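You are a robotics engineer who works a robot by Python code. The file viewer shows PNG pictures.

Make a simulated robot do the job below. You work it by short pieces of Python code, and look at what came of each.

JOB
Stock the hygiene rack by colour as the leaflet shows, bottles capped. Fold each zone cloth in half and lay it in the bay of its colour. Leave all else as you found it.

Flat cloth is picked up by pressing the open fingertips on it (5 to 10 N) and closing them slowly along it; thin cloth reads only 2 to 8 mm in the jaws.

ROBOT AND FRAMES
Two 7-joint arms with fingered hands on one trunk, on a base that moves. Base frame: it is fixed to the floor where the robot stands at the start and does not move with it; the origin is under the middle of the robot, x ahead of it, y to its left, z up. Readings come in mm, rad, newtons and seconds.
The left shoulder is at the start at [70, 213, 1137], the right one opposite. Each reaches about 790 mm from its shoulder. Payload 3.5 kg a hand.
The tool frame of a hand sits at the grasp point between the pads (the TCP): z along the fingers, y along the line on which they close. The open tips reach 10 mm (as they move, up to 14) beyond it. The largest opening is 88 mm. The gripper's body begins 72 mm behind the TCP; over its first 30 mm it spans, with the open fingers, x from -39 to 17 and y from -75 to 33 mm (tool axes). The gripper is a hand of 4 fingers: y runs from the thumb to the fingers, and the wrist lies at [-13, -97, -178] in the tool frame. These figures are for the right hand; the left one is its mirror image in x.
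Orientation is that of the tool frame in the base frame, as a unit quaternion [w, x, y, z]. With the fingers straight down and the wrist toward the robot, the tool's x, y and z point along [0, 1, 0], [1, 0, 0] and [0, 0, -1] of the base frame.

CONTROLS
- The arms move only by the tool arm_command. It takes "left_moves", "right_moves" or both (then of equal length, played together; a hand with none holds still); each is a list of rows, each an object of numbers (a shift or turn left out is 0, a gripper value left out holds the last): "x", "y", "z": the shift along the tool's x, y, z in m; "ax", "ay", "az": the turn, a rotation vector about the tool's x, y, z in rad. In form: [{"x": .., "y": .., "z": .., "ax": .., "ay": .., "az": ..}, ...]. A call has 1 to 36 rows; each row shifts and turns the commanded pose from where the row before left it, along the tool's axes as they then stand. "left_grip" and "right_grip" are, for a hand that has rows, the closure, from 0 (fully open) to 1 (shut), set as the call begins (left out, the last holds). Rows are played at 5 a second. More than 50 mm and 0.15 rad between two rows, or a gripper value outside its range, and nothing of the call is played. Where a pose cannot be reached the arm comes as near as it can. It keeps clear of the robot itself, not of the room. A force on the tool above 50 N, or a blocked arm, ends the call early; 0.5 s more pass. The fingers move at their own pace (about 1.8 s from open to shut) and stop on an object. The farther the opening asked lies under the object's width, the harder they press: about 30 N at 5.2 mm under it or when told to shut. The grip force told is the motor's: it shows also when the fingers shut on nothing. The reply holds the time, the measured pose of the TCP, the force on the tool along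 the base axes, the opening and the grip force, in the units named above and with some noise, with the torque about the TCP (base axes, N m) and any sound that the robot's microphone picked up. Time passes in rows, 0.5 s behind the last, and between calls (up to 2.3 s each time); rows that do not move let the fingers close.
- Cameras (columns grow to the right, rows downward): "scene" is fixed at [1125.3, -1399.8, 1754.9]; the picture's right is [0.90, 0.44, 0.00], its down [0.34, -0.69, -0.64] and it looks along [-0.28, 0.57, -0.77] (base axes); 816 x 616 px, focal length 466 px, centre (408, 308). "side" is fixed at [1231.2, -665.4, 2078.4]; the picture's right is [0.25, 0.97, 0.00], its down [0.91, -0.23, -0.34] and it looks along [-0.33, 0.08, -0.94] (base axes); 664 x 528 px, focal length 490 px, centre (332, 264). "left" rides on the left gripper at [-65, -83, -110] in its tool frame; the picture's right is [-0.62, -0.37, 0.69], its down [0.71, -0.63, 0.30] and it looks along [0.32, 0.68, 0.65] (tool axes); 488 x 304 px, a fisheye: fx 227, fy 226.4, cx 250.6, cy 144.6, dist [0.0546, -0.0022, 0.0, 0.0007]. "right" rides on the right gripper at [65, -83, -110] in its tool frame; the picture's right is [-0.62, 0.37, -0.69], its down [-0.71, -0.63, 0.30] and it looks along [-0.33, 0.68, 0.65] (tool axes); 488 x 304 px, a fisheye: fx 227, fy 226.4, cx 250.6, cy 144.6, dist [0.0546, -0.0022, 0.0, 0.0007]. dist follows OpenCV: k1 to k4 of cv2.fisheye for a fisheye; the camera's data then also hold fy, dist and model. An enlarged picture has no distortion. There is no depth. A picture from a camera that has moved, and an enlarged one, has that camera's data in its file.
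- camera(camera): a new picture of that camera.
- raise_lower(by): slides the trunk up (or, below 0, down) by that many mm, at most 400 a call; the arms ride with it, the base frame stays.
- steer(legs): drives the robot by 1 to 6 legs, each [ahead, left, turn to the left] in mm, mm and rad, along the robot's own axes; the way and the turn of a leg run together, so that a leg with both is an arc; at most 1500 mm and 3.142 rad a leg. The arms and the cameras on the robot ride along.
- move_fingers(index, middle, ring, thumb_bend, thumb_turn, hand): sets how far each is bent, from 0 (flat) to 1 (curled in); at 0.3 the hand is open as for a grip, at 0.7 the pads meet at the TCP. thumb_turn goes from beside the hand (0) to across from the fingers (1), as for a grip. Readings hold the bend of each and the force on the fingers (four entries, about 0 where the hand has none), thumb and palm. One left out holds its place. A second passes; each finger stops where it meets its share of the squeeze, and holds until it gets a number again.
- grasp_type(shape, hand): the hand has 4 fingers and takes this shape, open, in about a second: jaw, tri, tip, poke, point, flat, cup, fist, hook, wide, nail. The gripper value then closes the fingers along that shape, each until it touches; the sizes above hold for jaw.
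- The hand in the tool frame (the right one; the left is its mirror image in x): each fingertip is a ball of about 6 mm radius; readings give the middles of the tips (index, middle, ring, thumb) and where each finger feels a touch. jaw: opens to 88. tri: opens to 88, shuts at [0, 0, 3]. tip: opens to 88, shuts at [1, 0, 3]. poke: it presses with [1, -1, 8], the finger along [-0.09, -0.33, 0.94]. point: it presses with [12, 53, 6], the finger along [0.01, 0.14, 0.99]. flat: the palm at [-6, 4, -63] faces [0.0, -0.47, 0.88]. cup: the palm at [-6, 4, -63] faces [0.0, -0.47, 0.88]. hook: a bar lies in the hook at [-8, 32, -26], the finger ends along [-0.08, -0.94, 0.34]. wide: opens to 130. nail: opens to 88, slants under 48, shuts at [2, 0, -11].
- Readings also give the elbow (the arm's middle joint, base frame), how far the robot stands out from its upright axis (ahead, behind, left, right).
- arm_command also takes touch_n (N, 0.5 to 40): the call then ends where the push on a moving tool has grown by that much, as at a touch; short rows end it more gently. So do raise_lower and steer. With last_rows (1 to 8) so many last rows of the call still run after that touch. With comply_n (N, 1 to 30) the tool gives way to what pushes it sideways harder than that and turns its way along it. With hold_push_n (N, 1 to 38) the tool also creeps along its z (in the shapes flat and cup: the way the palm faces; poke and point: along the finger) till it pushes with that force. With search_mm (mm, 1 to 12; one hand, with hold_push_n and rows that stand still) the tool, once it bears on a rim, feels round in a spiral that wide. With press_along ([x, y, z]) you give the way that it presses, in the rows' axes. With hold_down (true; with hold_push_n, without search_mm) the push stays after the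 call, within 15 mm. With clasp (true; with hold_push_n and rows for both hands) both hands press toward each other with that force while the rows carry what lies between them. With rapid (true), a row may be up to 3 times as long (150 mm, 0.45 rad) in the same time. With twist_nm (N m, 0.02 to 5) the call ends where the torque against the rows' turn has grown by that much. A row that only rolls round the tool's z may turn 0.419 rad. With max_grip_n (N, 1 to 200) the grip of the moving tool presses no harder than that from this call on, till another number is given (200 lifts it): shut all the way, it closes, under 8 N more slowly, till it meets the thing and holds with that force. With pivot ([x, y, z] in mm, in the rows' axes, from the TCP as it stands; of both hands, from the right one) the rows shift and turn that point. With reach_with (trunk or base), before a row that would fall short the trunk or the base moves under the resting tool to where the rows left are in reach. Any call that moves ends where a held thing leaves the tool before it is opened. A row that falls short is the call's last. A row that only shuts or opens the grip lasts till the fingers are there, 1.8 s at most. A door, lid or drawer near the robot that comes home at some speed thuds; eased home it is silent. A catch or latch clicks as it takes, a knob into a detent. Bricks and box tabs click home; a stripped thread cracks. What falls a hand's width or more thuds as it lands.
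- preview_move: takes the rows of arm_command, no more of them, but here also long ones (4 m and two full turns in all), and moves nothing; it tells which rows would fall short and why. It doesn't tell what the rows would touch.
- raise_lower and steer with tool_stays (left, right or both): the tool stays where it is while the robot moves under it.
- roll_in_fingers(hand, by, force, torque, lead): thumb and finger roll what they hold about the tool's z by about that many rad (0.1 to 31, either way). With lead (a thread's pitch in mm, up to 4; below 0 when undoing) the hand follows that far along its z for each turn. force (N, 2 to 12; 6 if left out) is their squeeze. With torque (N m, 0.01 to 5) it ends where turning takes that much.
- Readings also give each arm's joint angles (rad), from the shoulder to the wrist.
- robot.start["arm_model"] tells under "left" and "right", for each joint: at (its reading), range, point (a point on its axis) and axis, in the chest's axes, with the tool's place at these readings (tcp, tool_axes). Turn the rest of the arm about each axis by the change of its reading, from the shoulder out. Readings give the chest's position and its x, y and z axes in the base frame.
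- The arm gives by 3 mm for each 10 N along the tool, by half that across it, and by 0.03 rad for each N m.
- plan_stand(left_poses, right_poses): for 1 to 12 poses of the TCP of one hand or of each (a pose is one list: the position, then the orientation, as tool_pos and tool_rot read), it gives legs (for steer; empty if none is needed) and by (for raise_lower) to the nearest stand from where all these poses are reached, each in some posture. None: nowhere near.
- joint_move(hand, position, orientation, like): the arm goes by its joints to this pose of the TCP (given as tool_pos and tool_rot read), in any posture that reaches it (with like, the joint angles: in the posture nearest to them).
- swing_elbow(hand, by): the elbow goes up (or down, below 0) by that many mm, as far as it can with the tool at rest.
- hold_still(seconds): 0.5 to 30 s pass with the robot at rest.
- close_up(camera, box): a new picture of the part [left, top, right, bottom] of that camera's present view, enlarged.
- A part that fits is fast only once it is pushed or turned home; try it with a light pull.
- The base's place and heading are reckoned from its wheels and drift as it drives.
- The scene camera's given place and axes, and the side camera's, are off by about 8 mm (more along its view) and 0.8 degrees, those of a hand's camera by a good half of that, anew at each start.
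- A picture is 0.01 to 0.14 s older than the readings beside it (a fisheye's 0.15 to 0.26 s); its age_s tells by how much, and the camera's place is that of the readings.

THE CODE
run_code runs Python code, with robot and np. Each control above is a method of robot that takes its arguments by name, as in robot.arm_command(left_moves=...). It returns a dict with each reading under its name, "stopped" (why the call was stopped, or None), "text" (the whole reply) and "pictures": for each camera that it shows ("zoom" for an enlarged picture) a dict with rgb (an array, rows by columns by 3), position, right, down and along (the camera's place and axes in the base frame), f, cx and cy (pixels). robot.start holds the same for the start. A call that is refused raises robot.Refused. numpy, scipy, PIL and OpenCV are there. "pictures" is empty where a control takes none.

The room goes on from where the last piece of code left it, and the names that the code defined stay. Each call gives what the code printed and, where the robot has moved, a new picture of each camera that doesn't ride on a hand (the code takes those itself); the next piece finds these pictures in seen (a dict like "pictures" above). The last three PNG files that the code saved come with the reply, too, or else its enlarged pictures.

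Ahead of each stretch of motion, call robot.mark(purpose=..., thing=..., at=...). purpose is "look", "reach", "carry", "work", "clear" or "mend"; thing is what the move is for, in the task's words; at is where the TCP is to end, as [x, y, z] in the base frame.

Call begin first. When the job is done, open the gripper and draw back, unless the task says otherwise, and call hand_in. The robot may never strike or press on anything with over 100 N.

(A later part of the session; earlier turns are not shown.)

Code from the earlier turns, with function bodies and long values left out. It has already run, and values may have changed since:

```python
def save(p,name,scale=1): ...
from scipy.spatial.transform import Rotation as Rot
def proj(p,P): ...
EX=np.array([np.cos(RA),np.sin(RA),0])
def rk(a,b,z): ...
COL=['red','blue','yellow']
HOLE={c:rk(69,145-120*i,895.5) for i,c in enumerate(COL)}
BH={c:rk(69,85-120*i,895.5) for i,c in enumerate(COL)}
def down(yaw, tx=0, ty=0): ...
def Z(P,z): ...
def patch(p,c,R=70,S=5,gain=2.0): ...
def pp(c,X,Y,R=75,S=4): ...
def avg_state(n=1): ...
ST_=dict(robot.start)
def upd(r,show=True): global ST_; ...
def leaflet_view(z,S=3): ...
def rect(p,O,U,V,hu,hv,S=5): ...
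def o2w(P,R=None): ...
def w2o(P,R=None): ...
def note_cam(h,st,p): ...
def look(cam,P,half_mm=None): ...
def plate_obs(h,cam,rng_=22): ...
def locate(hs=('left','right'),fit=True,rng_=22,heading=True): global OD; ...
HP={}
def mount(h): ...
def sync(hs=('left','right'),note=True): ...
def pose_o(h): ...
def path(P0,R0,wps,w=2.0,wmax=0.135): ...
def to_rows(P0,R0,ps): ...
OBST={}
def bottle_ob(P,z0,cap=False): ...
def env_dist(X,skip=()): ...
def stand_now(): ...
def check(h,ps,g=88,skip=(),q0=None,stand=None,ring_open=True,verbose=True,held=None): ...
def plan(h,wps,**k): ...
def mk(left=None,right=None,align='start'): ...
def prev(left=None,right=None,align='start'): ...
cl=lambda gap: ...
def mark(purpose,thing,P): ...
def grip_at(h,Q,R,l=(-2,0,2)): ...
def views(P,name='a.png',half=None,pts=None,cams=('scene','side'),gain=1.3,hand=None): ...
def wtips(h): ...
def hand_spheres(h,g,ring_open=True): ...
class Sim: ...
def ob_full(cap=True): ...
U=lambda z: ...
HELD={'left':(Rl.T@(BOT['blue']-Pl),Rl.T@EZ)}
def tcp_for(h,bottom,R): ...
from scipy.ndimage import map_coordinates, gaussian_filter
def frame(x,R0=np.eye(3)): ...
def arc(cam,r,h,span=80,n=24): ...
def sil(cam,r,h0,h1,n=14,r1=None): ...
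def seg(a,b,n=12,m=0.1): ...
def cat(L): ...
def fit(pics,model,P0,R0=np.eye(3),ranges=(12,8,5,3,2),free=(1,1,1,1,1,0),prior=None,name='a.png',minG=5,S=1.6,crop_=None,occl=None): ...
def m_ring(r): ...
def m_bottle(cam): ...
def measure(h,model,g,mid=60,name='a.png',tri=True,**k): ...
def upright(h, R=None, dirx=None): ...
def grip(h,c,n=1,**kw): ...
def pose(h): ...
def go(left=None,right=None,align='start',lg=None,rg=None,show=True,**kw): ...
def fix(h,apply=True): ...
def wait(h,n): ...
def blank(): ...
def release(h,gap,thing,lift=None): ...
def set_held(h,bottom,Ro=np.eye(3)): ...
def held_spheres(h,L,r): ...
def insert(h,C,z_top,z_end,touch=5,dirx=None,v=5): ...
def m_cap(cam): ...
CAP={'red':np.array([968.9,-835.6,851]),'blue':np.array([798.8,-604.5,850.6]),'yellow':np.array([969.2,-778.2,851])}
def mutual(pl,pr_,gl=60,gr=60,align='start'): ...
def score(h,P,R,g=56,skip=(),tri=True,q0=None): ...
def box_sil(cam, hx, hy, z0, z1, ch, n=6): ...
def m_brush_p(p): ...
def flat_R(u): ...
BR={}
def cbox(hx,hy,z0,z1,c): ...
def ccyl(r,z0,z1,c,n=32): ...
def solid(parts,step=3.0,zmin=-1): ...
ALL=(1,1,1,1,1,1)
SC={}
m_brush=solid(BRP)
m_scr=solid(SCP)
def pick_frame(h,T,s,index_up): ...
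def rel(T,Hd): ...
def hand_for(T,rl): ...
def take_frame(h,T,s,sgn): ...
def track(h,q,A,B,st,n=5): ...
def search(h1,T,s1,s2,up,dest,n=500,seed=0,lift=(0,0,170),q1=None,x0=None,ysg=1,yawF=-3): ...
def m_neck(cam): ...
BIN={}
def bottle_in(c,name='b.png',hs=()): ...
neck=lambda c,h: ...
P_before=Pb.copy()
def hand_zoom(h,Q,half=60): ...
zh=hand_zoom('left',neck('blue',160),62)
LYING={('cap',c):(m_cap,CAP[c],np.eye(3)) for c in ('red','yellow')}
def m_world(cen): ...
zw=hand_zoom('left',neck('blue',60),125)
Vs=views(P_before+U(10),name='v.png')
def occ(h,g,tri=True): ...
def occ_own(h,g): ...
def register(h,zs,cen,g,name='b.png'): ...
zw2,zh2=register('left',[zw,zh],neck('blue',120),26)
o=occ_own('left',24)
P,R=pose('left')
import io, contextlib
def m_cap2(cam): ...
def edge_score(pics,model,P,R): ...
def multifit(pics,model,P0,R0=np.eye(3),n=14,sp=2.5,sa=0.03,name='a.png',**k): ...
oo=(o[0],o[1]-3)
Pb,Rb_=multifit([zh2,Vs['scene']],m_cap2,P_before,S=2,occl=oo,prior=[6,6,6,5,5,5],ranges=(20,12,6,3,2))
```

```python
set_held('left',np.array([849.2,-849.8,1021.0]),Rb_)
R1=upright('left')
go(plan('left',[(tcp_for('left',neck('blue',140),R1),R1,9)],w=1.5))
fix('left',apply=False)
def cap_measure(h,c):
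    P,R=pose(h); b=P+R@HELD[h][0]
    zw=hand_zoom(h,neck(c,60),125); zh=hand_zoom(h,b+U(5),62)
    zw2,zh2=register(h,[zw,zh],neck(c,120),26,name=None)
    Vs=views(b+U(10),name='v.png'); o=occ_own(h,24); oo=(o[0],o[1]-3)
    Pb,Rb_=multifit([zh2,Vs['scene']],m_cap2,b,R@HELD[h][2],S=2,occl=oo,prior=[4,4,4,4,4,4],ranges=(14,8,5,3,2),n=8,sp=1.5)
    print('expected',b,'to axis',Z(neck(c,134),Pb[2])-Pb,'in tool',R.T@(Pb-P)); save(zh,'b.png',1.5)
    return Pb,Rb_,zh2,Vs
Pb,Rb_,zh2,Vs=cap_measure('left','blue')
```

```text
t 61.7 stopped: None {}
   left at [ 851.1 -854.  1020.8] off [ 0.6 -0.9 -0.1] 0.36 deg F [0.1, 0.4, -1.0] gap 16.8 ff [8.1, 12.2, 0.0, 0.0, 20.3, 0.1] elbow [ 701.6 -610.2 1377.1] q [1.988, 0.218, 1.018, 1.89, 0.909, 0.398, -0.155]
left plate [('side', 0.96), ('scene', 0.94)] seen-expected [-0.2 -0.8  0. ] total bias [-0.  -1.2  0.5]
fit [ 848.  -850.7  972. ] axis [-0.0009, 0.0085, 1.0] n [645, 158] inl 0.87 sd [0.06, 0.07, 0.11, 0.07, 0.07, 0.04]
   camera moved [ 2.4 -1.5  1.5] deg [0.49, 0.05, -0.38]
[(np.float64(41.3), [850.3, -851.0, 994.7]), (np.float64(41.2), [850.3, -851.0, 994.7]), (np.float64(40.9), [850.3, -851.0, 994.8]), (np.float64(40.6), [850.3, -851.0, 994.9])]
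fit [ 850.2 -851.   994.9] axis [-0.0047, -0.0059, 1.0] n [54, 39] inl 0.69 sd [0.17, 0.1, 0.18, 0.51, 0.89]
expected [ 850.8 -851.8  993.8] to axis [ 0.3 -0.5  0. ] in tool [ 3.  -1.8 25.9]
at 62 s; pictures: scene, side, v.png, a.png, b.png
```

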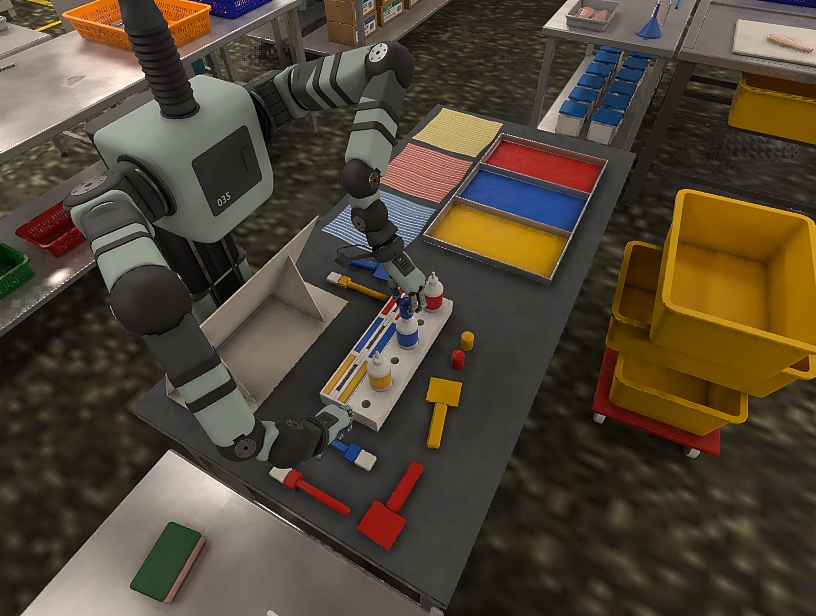

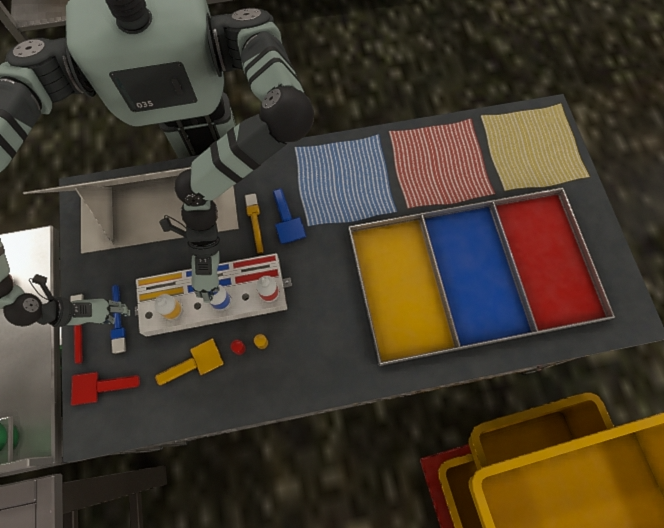

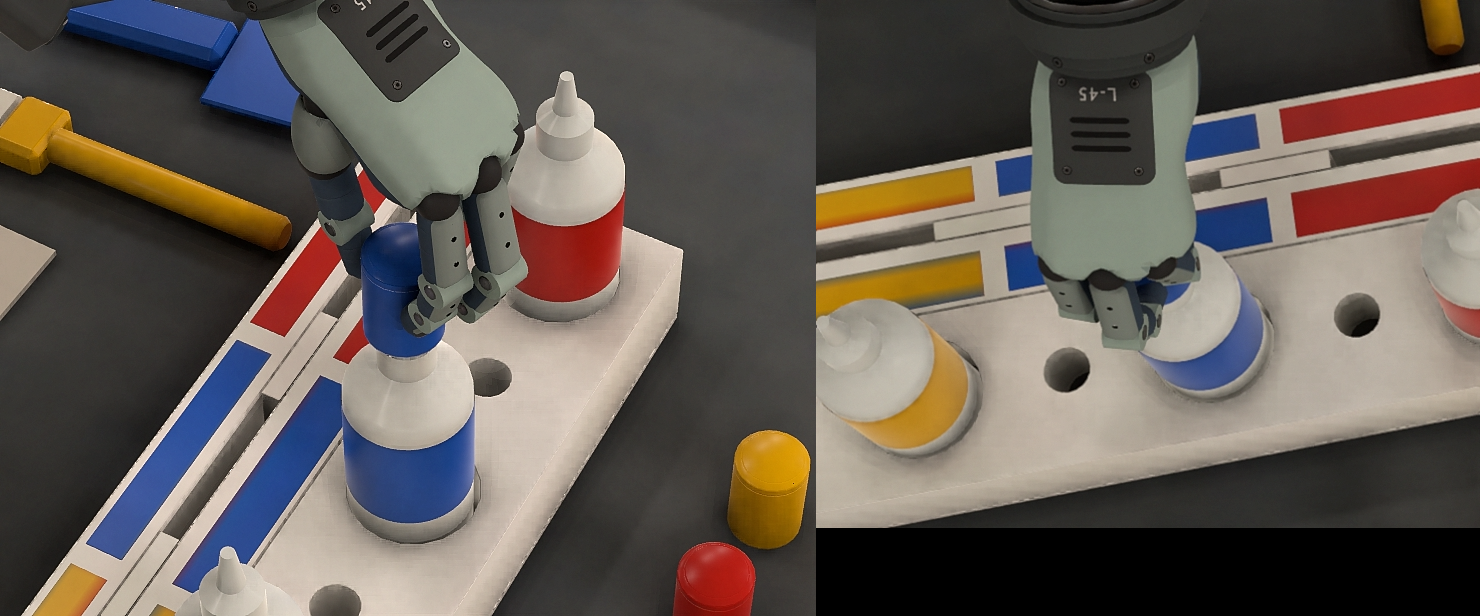

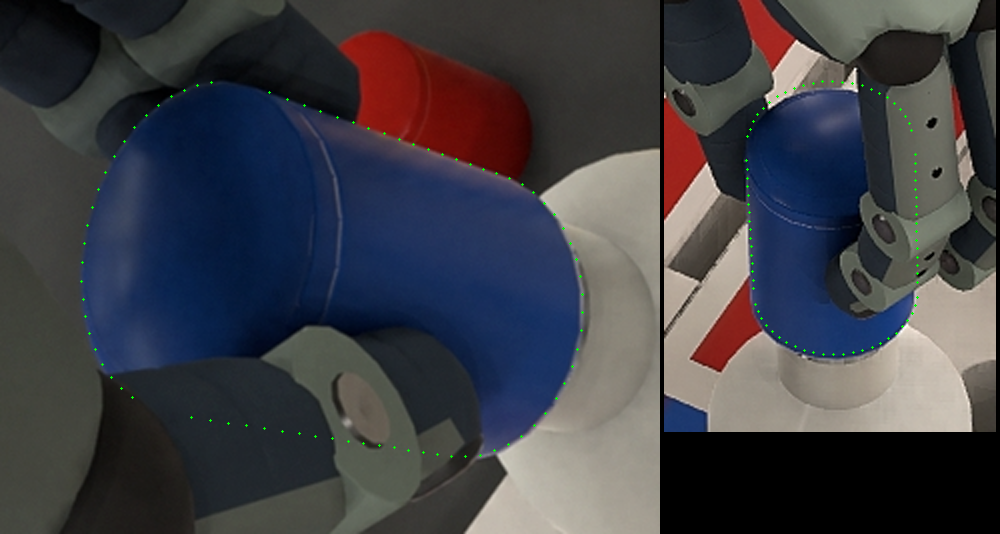

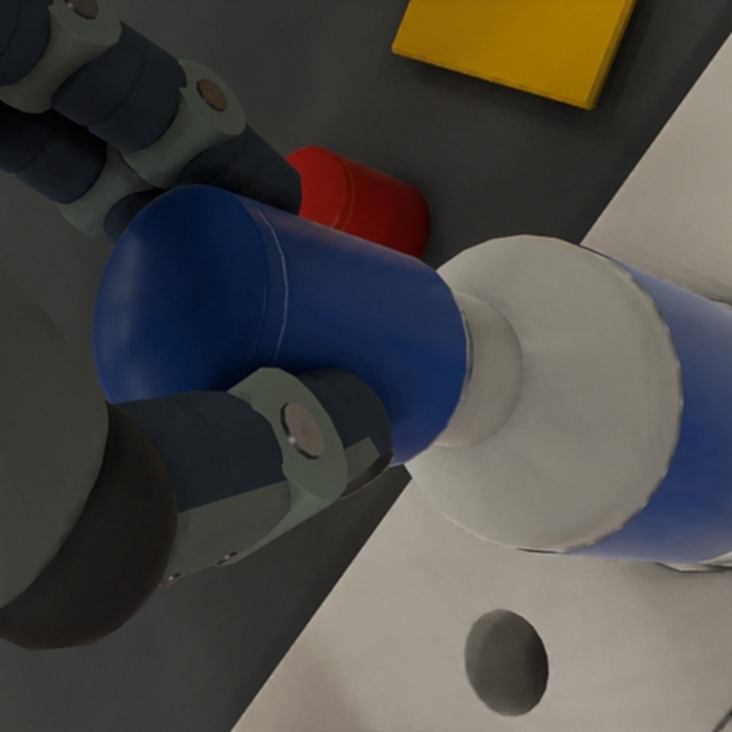

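```python
set_held('left',np.array([850.3,-851.2,994.0]),np.eye(3))
mark('work','blue cap',tcp_for('left',neck('blue',120),R1))
R1=pose('left')[1]
r=go(plan('left',[(tcp_for('left',neck('blue',136),R1),R1,4),(tcp_for('left',neck('blue',110),R1),R1,3)],w=1),touch_n=20)
P,R=pose('left'); print('rim by hand',P+R@HELD['left'][0]); print([l for l in r['text'].split('\n') if not l.startswith(('left','right','chest','robot','stands','trunk'))])
Vs=views(neck('blue',130),name='v.png')
fit([Vs['scene']],m_cap2,Z(neck('blue',134),(P+R@HELD['left'][0])[2]),free=(0,0,1,0,0,0),occl=occ('left',24),S=3,ranges=(14,8,5,3,2))
```

```text
t 64.7 stopped: stopped in row 11 (left hand): the force on the tool changed by as much as was asked; the commanded pose now lies on the row's line, as far along as the tool got {'heard': 'snap', 'stopped in row 11 (left hand)': "the force on the tool changed by as much as was asked; the commanded pose now lies on the row's line, as far along as the tool got"}
   left at [ 852.1 -856.1 1002.7] off [ 0.8 -1.8 12.1] 0.72 deg F [-0.5, -0.2, 4.3] gap 17.2 ff [10.6, 15.2, 0.0, 0.0, 28.3, 0.1] elbow [ 707.  -615.4 1361.1] q [1.95, 0.206, 0.986, 1.873, 0.869, 0.443, -0.166]
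rim by hand [ 851.6 -853.5  975.9]
['time: 64.7', 'heard: snap', "stopped in row 11 (left hand): the force on the tool changed by as much as was asked; the commanded pose now lies on the row's line, as far along as the tool got"]
fit [ 850.5 -851.5  978.4] axis [0.0, 0.0, 1.0] n [12] inl 0.58 sd [0.47]
at 65 s; pictures: scene, side, v.png, a.png
```

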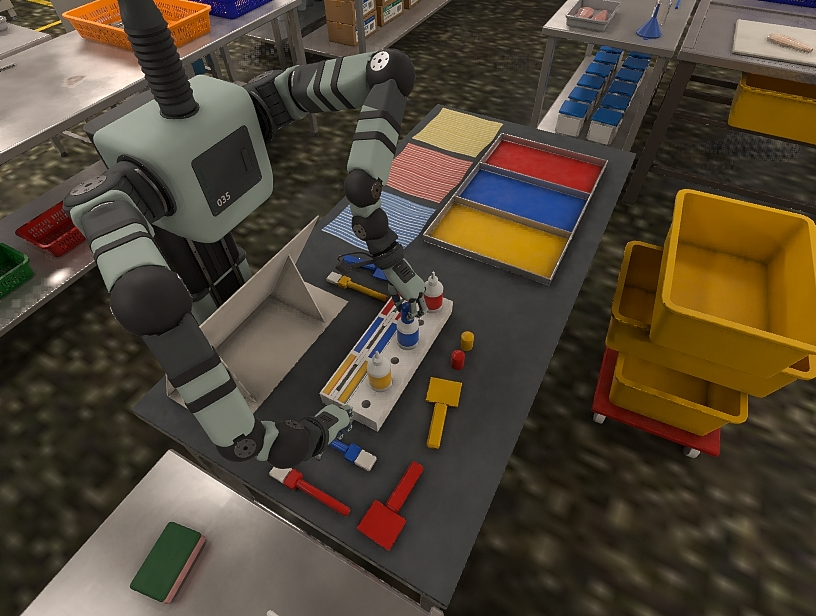

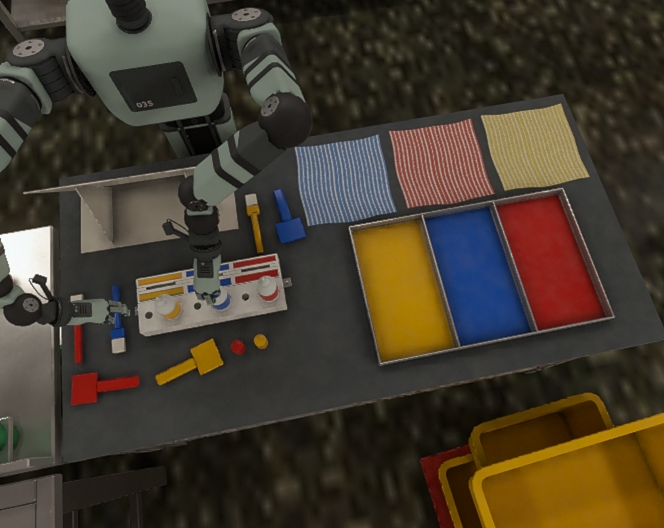

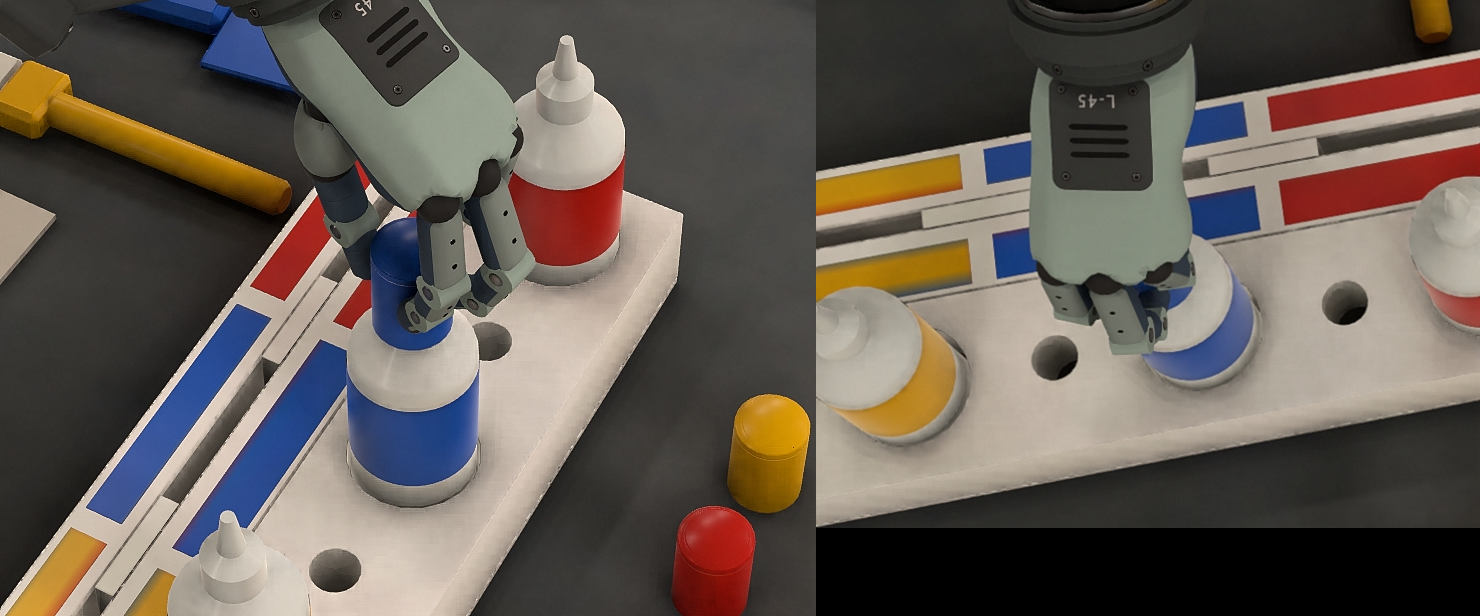

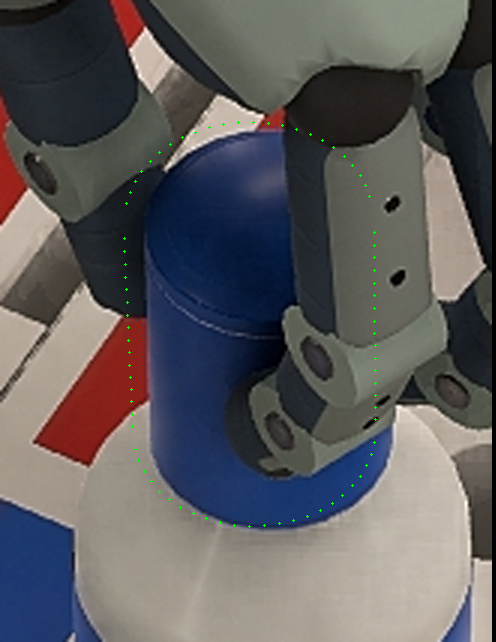

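```python
def pull_check(h,c,dz=7):
    P,R=pose(h); mark('work',c+' cap',P+U(dz))
    r=go(**{h:[(P+U(dz/2),R)]+[(P+U(dz),R)]*4}); print('   mean force',r.get(h+'_mean force'),'heard',r.get('heard'))
    V=views(Z(HOLE[c],945),name='v.png')
    Pn,Rn=fit(list(V.values()),lambda cam:cat([sil(cam,24,50,98,14),arc(cam,24.1,53.5),arc(cam,24.1,99.2)]),Z(HOLE[c],858),occl=occ(h,24),prior=[1.5,1.5,5,1.5,1.5,1],ranges=(14,8,5,3,2),S=1.5)
    print('   bottle rose by',round(Pn[2]-853.8,1)); return Pn[2]-853.8
rise=pull_check('left','blue')
```

```text
t 65.7 stopped: None {}
   left at [ 850.9 -855.  1005.4] off [-1.2  1.2 -4.2] 0.65 deg F [0.5, 0.3, -2.5] gap 16.5 ff [9.4, 14.0, 0.0, 0.1, 25.7, 0.0] elbow [ 709.5 -612.8 1365.1] q [1.962, 0.206, 0.991, 1.876, 0.878, 0.422, -0.164]
   mean force [0.5, 0.04, -2.45] heard None
fit [ 850.  -850.1  856.4] axis [0.0111, 0.0113, 0.9999] n [76, 65] inl 0.91 sd [0.21, 0.25, 0.18, 0.29, 0.26]
   bottle rose by 2.6
at 66 s; pictures: scene, side, v.png, a.png
```

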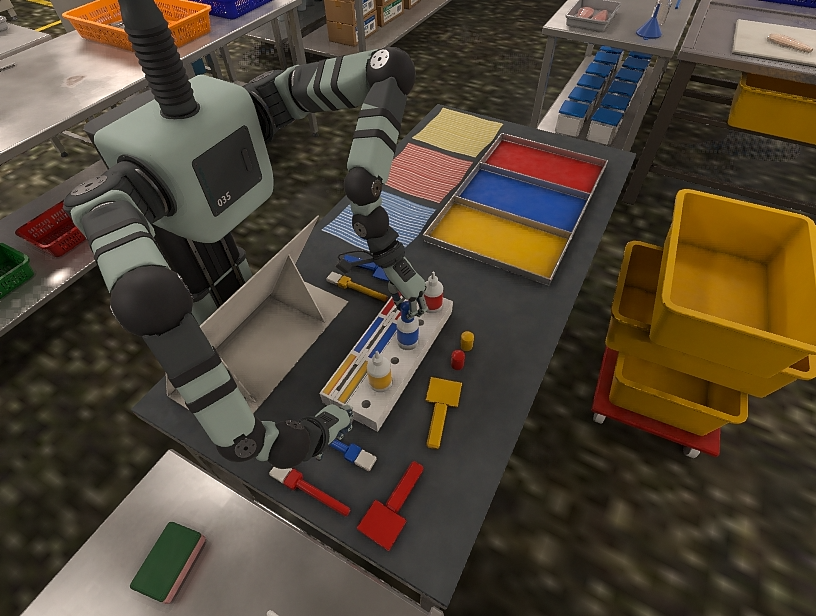

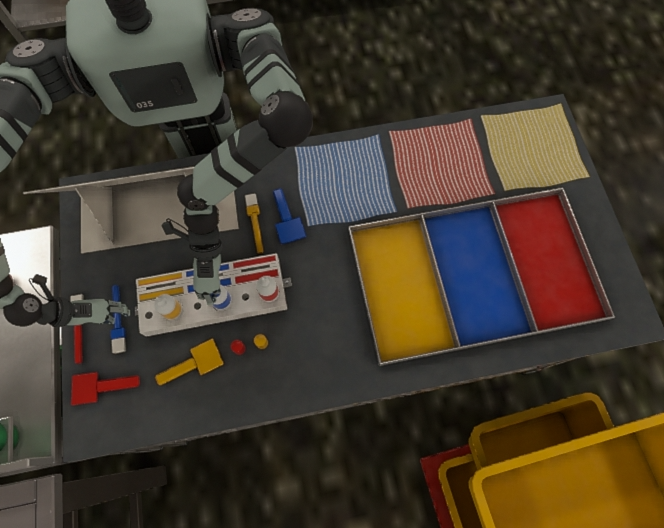

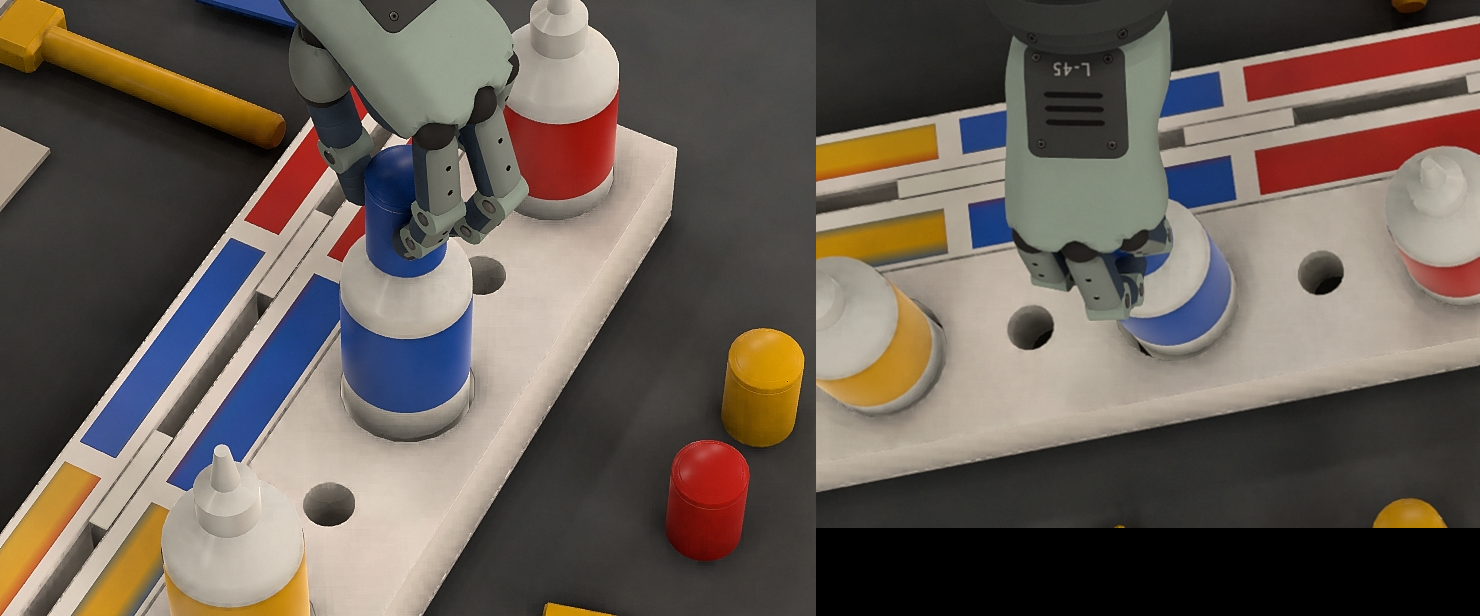

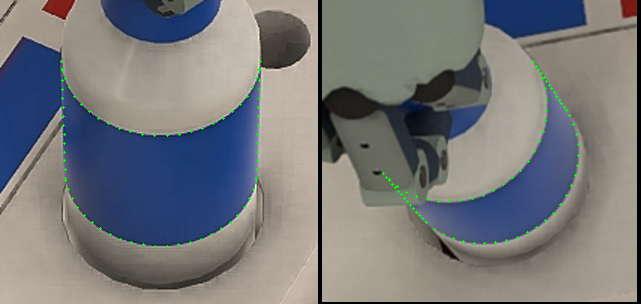

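```python
P,R=pose('left'); mark('clear','blue cap',P-U(3))
go([(P-U(3),R)]*2,lg=cl(54))
OBST['bottle blue']=bottle_ob(HOLE['blue'],855,True)
fix('left')
def to_cap(c,Rc,dz=0):
    Pl,Rl=pose('left'); Pc=grip_at('left',Z(CAP[c],877),Rc,(-0.5,0,3))
    ps=plan('left',[(Z(Pl,1055),Rl,30),(Z(Pc,1045),Rc),(Pc+U(45),Rc,38),(Pc+U(dz),Rc,18)])
    check('left',ps,g=54,ring_open=False); return Pc,ps
Rc=down(-20,ty=-10); Pc,pl_=to_cap('yellow',Rc); prev(pl_); blank()
```

```text
t 66.6 stopped: None {}
   left at [ 850.9 -854.9 1003.3] off [-0.2  0.2  2.4] 0.13 deg F [0.6, 0.0, -0.3] gap 25.5 ff [0.1, 0.1, 0.0, 0.1, 0.2, 0.0] elbow [ 703.6 -612.6 1363.8] q [1.957, 0.206, 0.988, 1.874, 0.876, 0.426, -0.164]
left plate [('side', 0.96), ('scene', 0.94)] seen-expected [0.4 0.  1.2] total bias [ 0.6 -0.4  1.7]
left 13 rows; ik err 0.1 arm-stand 130 lim 0.56 {'table': (20, 12), 'rack': (33, 12), 'cap red': (29, 11), 'cap yellow': (11, 12), 'bottle blue': (11, 0), 'bottle red': (20, 12)} q end [1.54, 0.36, 0.87, 1.2, 0.28, 0.08, -0.83]
preview: every row is in reach
left
at 67 s; pictures: scene, side, a.png
```

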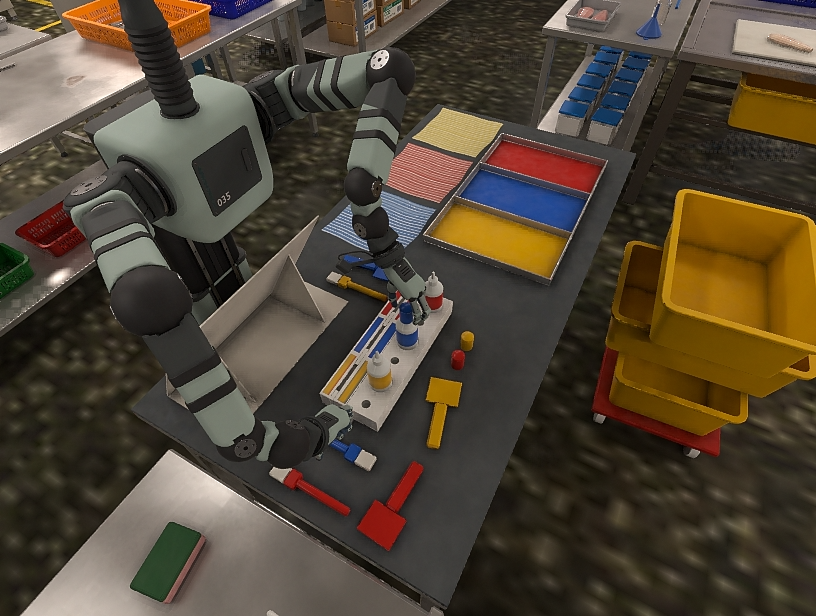

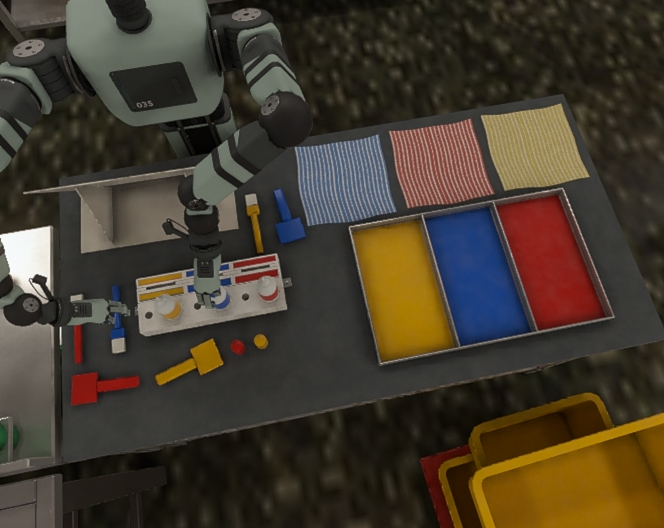

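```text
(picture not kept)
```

```python
mark('reach','yellow cap',Pc)
go(wait('left',1)+pl_)
fix('left'); print(pose('left')[0]-Pc)
views(Z(CAP['yellow'],950)-[40,0,0],half=150,pts=wtips('left')); save(HP['left'],'b.png',2)
```

```text
t 70.5 stopped: None {}
   left at [ 969.4 -777.6  880.6] off [0.4 1.5 1.6] 0.23 deg F [0.5, 0.2, -0.4] gap 53.5 ff [0.0, 0.1, 0.0, 0.0, 0.0, 0.0] elbow [ 714.8 -566.1 1247.5] q [1.566, 0.365, 0.836, 1.23, 0.264, 0.087, -0.808]
left plate [('side', 0.96), ('scene', 0.94)] seen-expected [ 0.   0.1 -0.3] total bias [ 0.6 -0.3  1.4]
[0.2 0.6 0.2]
at 70 s; pictures: scene, side, a.png, b.png
```

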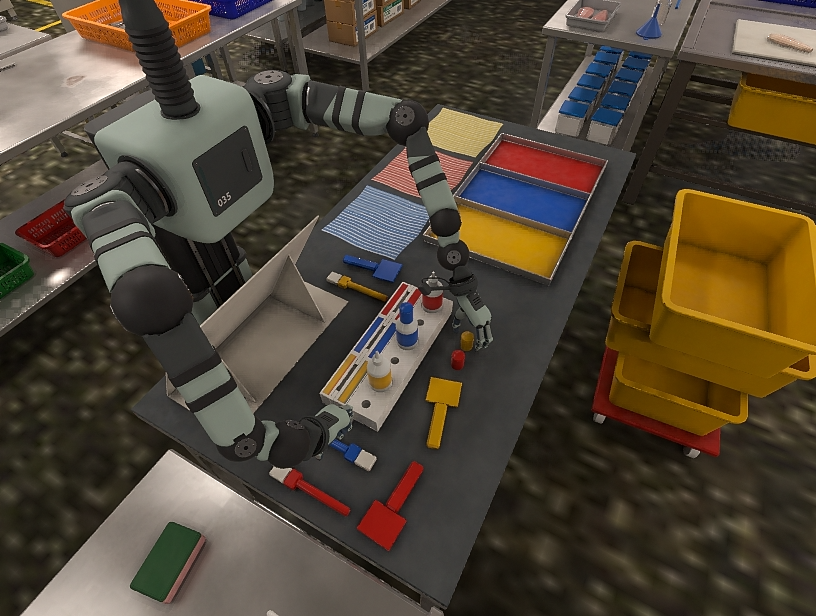

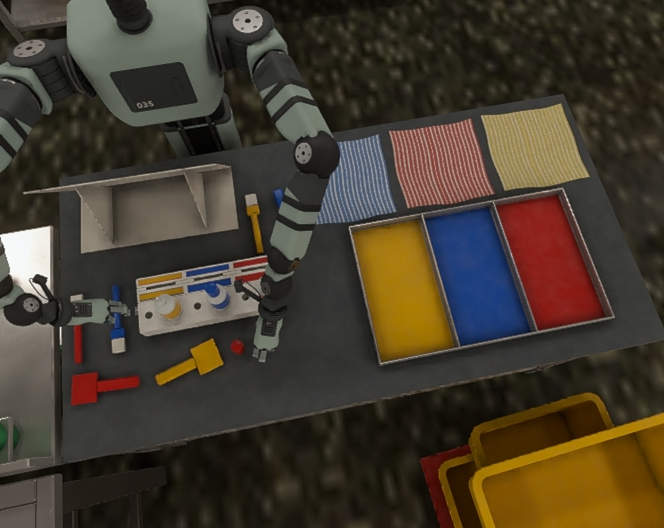

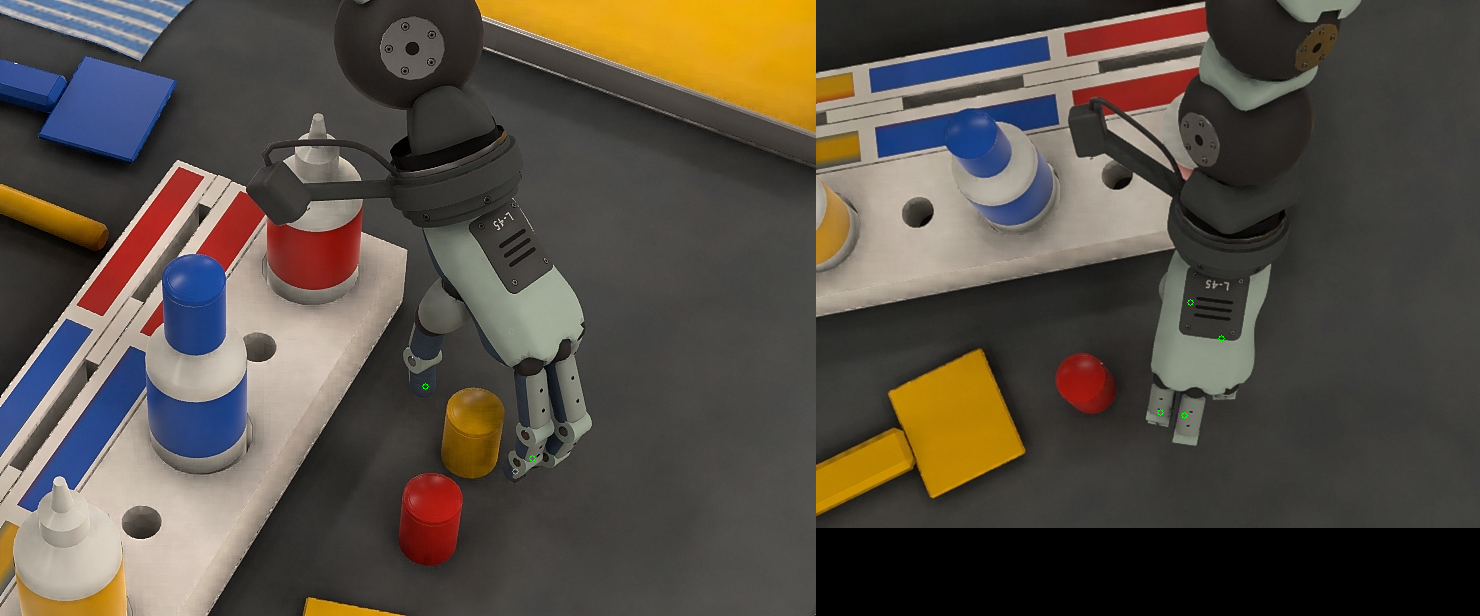

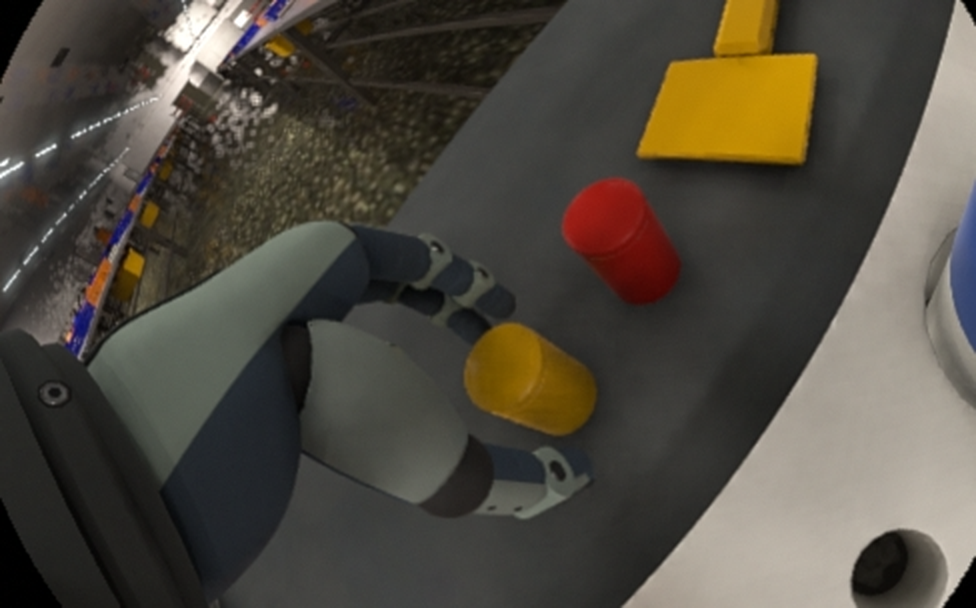

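```python
def cap_carry(c,R1):
    set_held('left',CAP[c]); OBST.pop('cap '+c,None); LYING.pop(('cap',c),None)
    Pl,Rl=pose('left'); ob=OBST.pop('bottle '+c)
    ps=plan('left',[(Pl+U(40),Rl,25),(Z(Pl,1060),Rl),(tcp_for('left',Z(neck(c,156),1045),R1),R1),(tcp_for('left',neck(c,165),R1),R1,20),(tcp_for('left',neck(c,143),R1),R1,12)])
    q,e,am,w=check('left',ps,g=26,ring_open=False,held=held_spheres('left',30,14.5)); OBST['bottle '+c]=ob
    d=mutual(ps,wait('right',1),26,74); r=prev(ps)
    assert r['text'].startswith('every row') and d>25 and min(v[0] for k,v in w.items() if k!='table')>8
    mark('carry',c+' cap',tcp_for('left',neck(c,123),R1))
    go(ps+ps[-1:]); return cap_measure('left',c)
grip('left',1,max_grip_n=30)
assert 12<ST_['left_finger_gap']<28
Pb,Rb_,zh2,Vs=cap_carry('yellow',down(-20,ty=-10))
```

```text
t 72.2 stopped: None {}
   left at [ 969.5 -777.1  880.7] off [0.5 1.1 1.4] 0.16 deg F [0.4, 0.3, 0.7] gap 21.4 ff [4.4, 4.7, 0.1, 0.0, 8.8, 0.0] elbow [ 714.8 -566.1 1247.5] q [1.566, 0.365, 0.836, 1.23, 0.264, 0.087, -0.806]
   tips [[-6.9, 14.5, 3.0], [6.8, 13.6, 3.7], [20.9, -5.7, -47.7], [0.3, -20.0, 1.5]] touch [[-4.5, 12.1, 3.0], [7.1, 10.1, 3.0], None, [0.6, -15.7, 1.8]]
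left 15 rows; ik err 0.1 arm-stand 148 lim 0.40 {'table': (8, 0), 'cap red': (28, 0), 'bottle blue': (26, 0), 'bottle red': (26, 0)} q end [1.92, -0.0, 1.08, 1.62, 0.77, 0.27, -0.17]
hand to hand (111, 14)
preview: every row is in reach
left 
t 75.5 stopped: None {}
   left at [ 845.5 -971.1 1026.4] off [ 0.8  0.2 -1.1] 0.27 deg F [-0.4, -0.4, -0.2] gap 17.6 ff [9.8, 10.3, 0.0, 0.1, 19.8, 0.0] elbow [ 706.5 -672.7 1353.8] q [1.918, 0.012, 1.098, 1.646, 0.791, 0.297, -0.169]
fit [ 842.6 -970.8  971.9] axis [0.0, 0.0029, 1.0] n [639, 152] inl 0.80 sd [0.08, 0.08, 0.13, 0.06, 0.07, 0.05]
   camera moved [ 2.3 -1.7  2.1] deg [0.17, -0.0, -0.12]
[(np.float64(43.6), [843.6, -970.7, 999.7]), (np.float64(43.5), [843.7, -970.7, 999.5]), (np.float64(43.4), [843.7, -970.7, 999.4]), (np.float64(43.3), [843.7, -970.7, 999.4])]
fit [ 843.5 -970.7  999.8] axis [0.0007, 0.0328, 0.9995] n [57, 36] inl 0.75 sd [0.13, 0.07, 0.15, 0.34, 0.57]
expected [ 845.2 -972.1  996.7] to axis [ 1.4 -1.5  0. ] in tool [ 4.3 -2.  26.3]
at 76 s; pictures: scene, side, v.png, a.png, b.png
```

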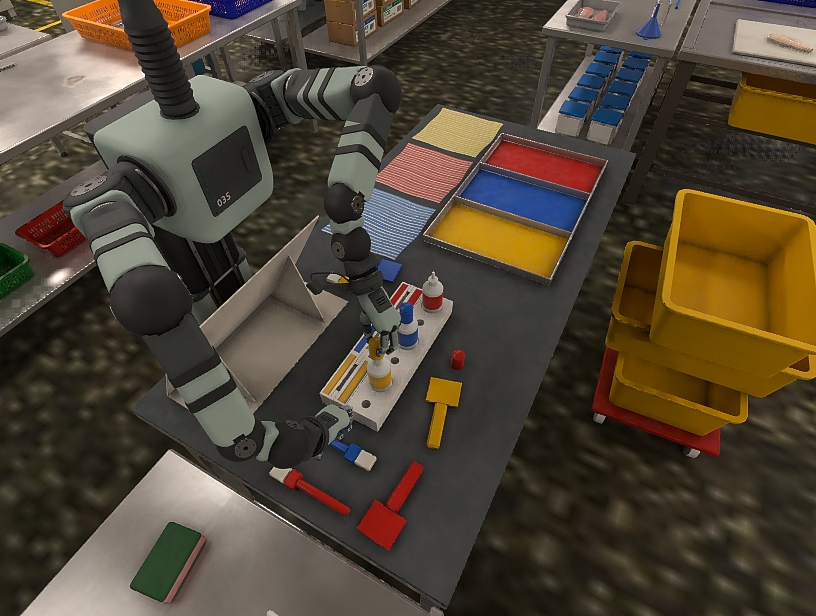

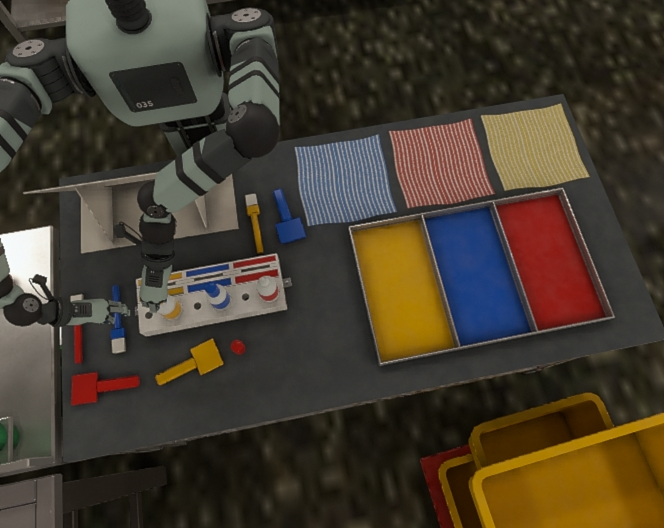

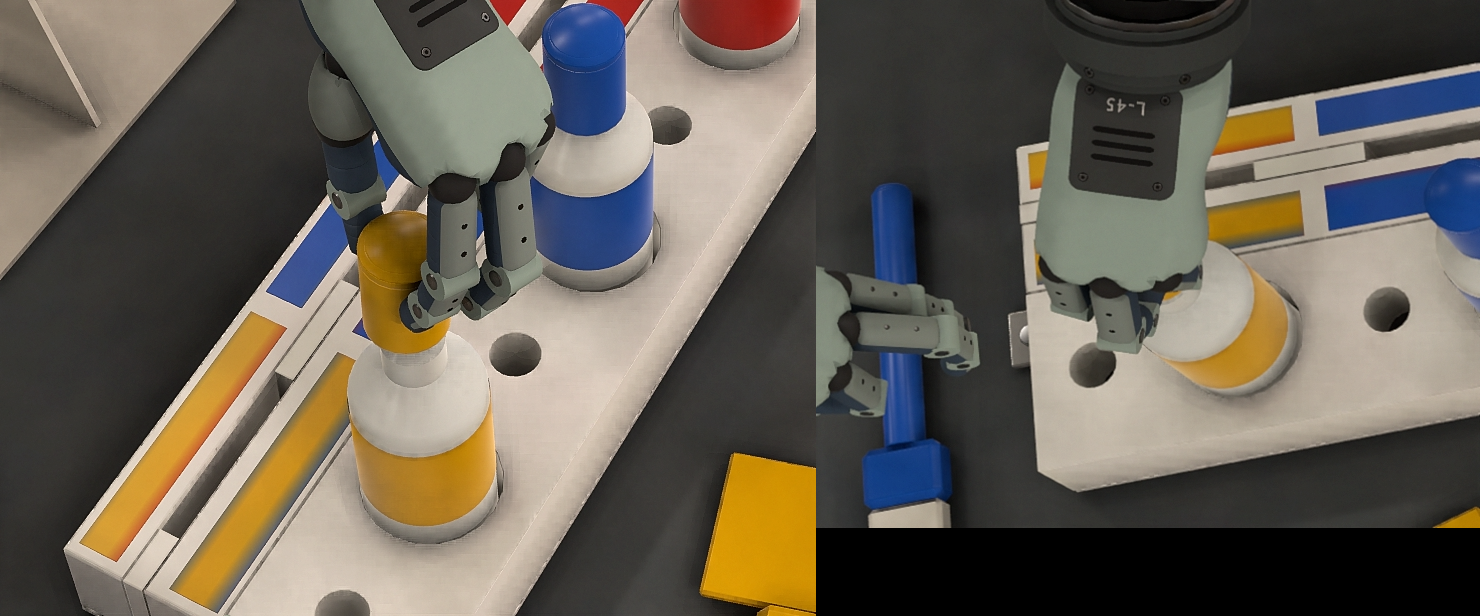

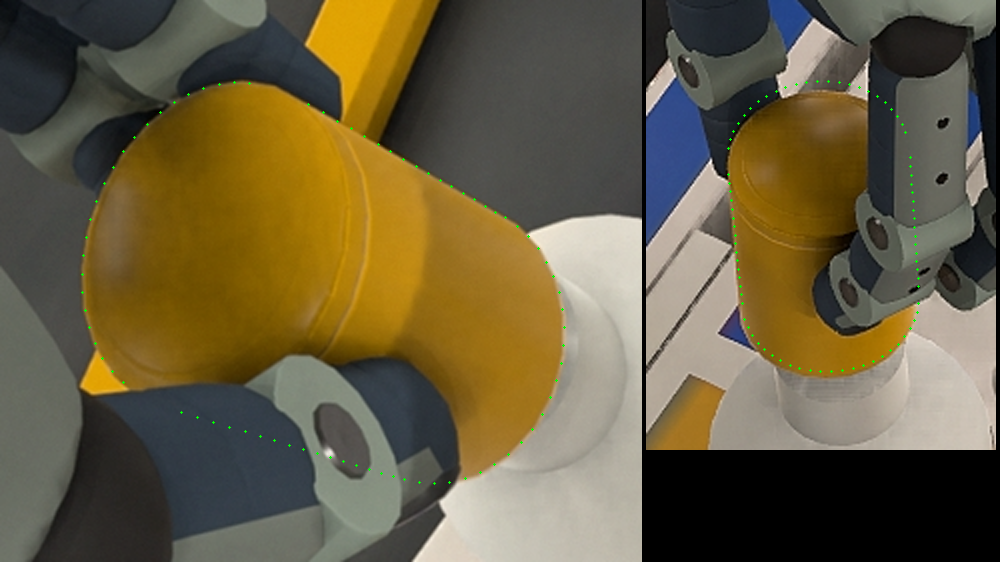

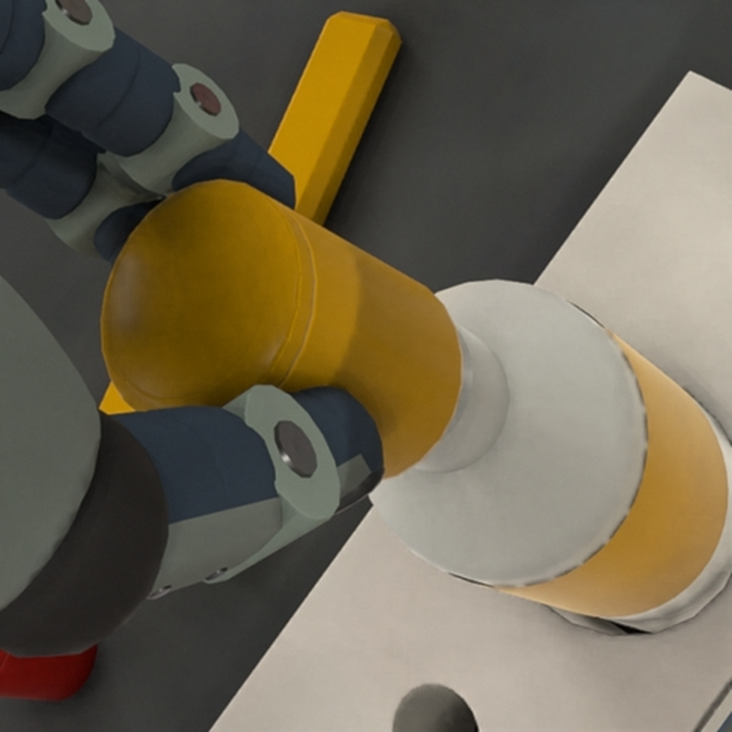

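```python
def cap_press(c,Pb,Rb_):
    set_held('left',Pb,Rot.from_rotvec(Rot.from_matrix(Rb_).as_rotvec()*0.6).as_matrix()); R1=upright('left')
    mark('work',c+' cap',tcp_for('left',neck(c,123),R1))
    r=go(plan('left',[(tcp_for('left',neck(c,138),R1),R1,4),(tcp_for('left',neck(c,110),R1),R1,3)],w=1),touch_n=20)
    P,R=pose('left'); print('rim by hand',P+R@HELD['left'][0]); return r
r=cap_press('yellow',Pb+np.array([0.1,-0.3,-0.7]),Rb_)
if r.get('heard'): rise=pull_check('left','yellow')
else: views(neck('yellow',130))
```

```text
t 79.0 stopped: stopped in row 13 (left hand): the force on the tool changed by as much as was asked; the commanded pose now lies on the row's line, as far along as the tool got {'heard': 'snap', 'stopped in row 13 (left hand)': "the force on the tool changed by as much as was asked; the commanded pose now lies on the row's line, as far along as the tool got"}
   left at [ 848.6 -971.8 1003.4] off [ 1.9  1.  12. ] 0.68 deg F [0.3, 2.4, 4.2] gap 18.5 ff [16.8, 20.0, 0.0, 0.0, 29.6, 0.1] elbow [ 710.7 -684.6 1344.9] q [1.874, -0.024, 1.052, 1.6, 0.763, 0.323, -0.187]
rim by hand [ 847.  -971.2  976.1]
t 80.6 stopped: None {}
   left at [ 847.3 -971.8 1006.7] off [-1.4 -0.  -3.7] 0.73 deg F [0.1, 1.0, -1.6] gap 12.2 ff [19.6, 15.5, 0.0, 0.0, 19.8, 0.0] elbow [ 708.1 -685.1 1342.6] q [1.887, -0.021, 1.061, 1.607, 0.77, 0.304, -0.185]
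   mean force [0.12, 0.63, -2.14] heard None
fit [ 845.7 -969.6  856. ] axis [-0.0032, -0.086, 0.9963] n [66, 71] inl 0.79 sd [0.3, 0.3, 0.21, 0.33, 0.35]
   bottle rose by 2.2
at 81 s; pictures: scene, side, v.png, a.png
```

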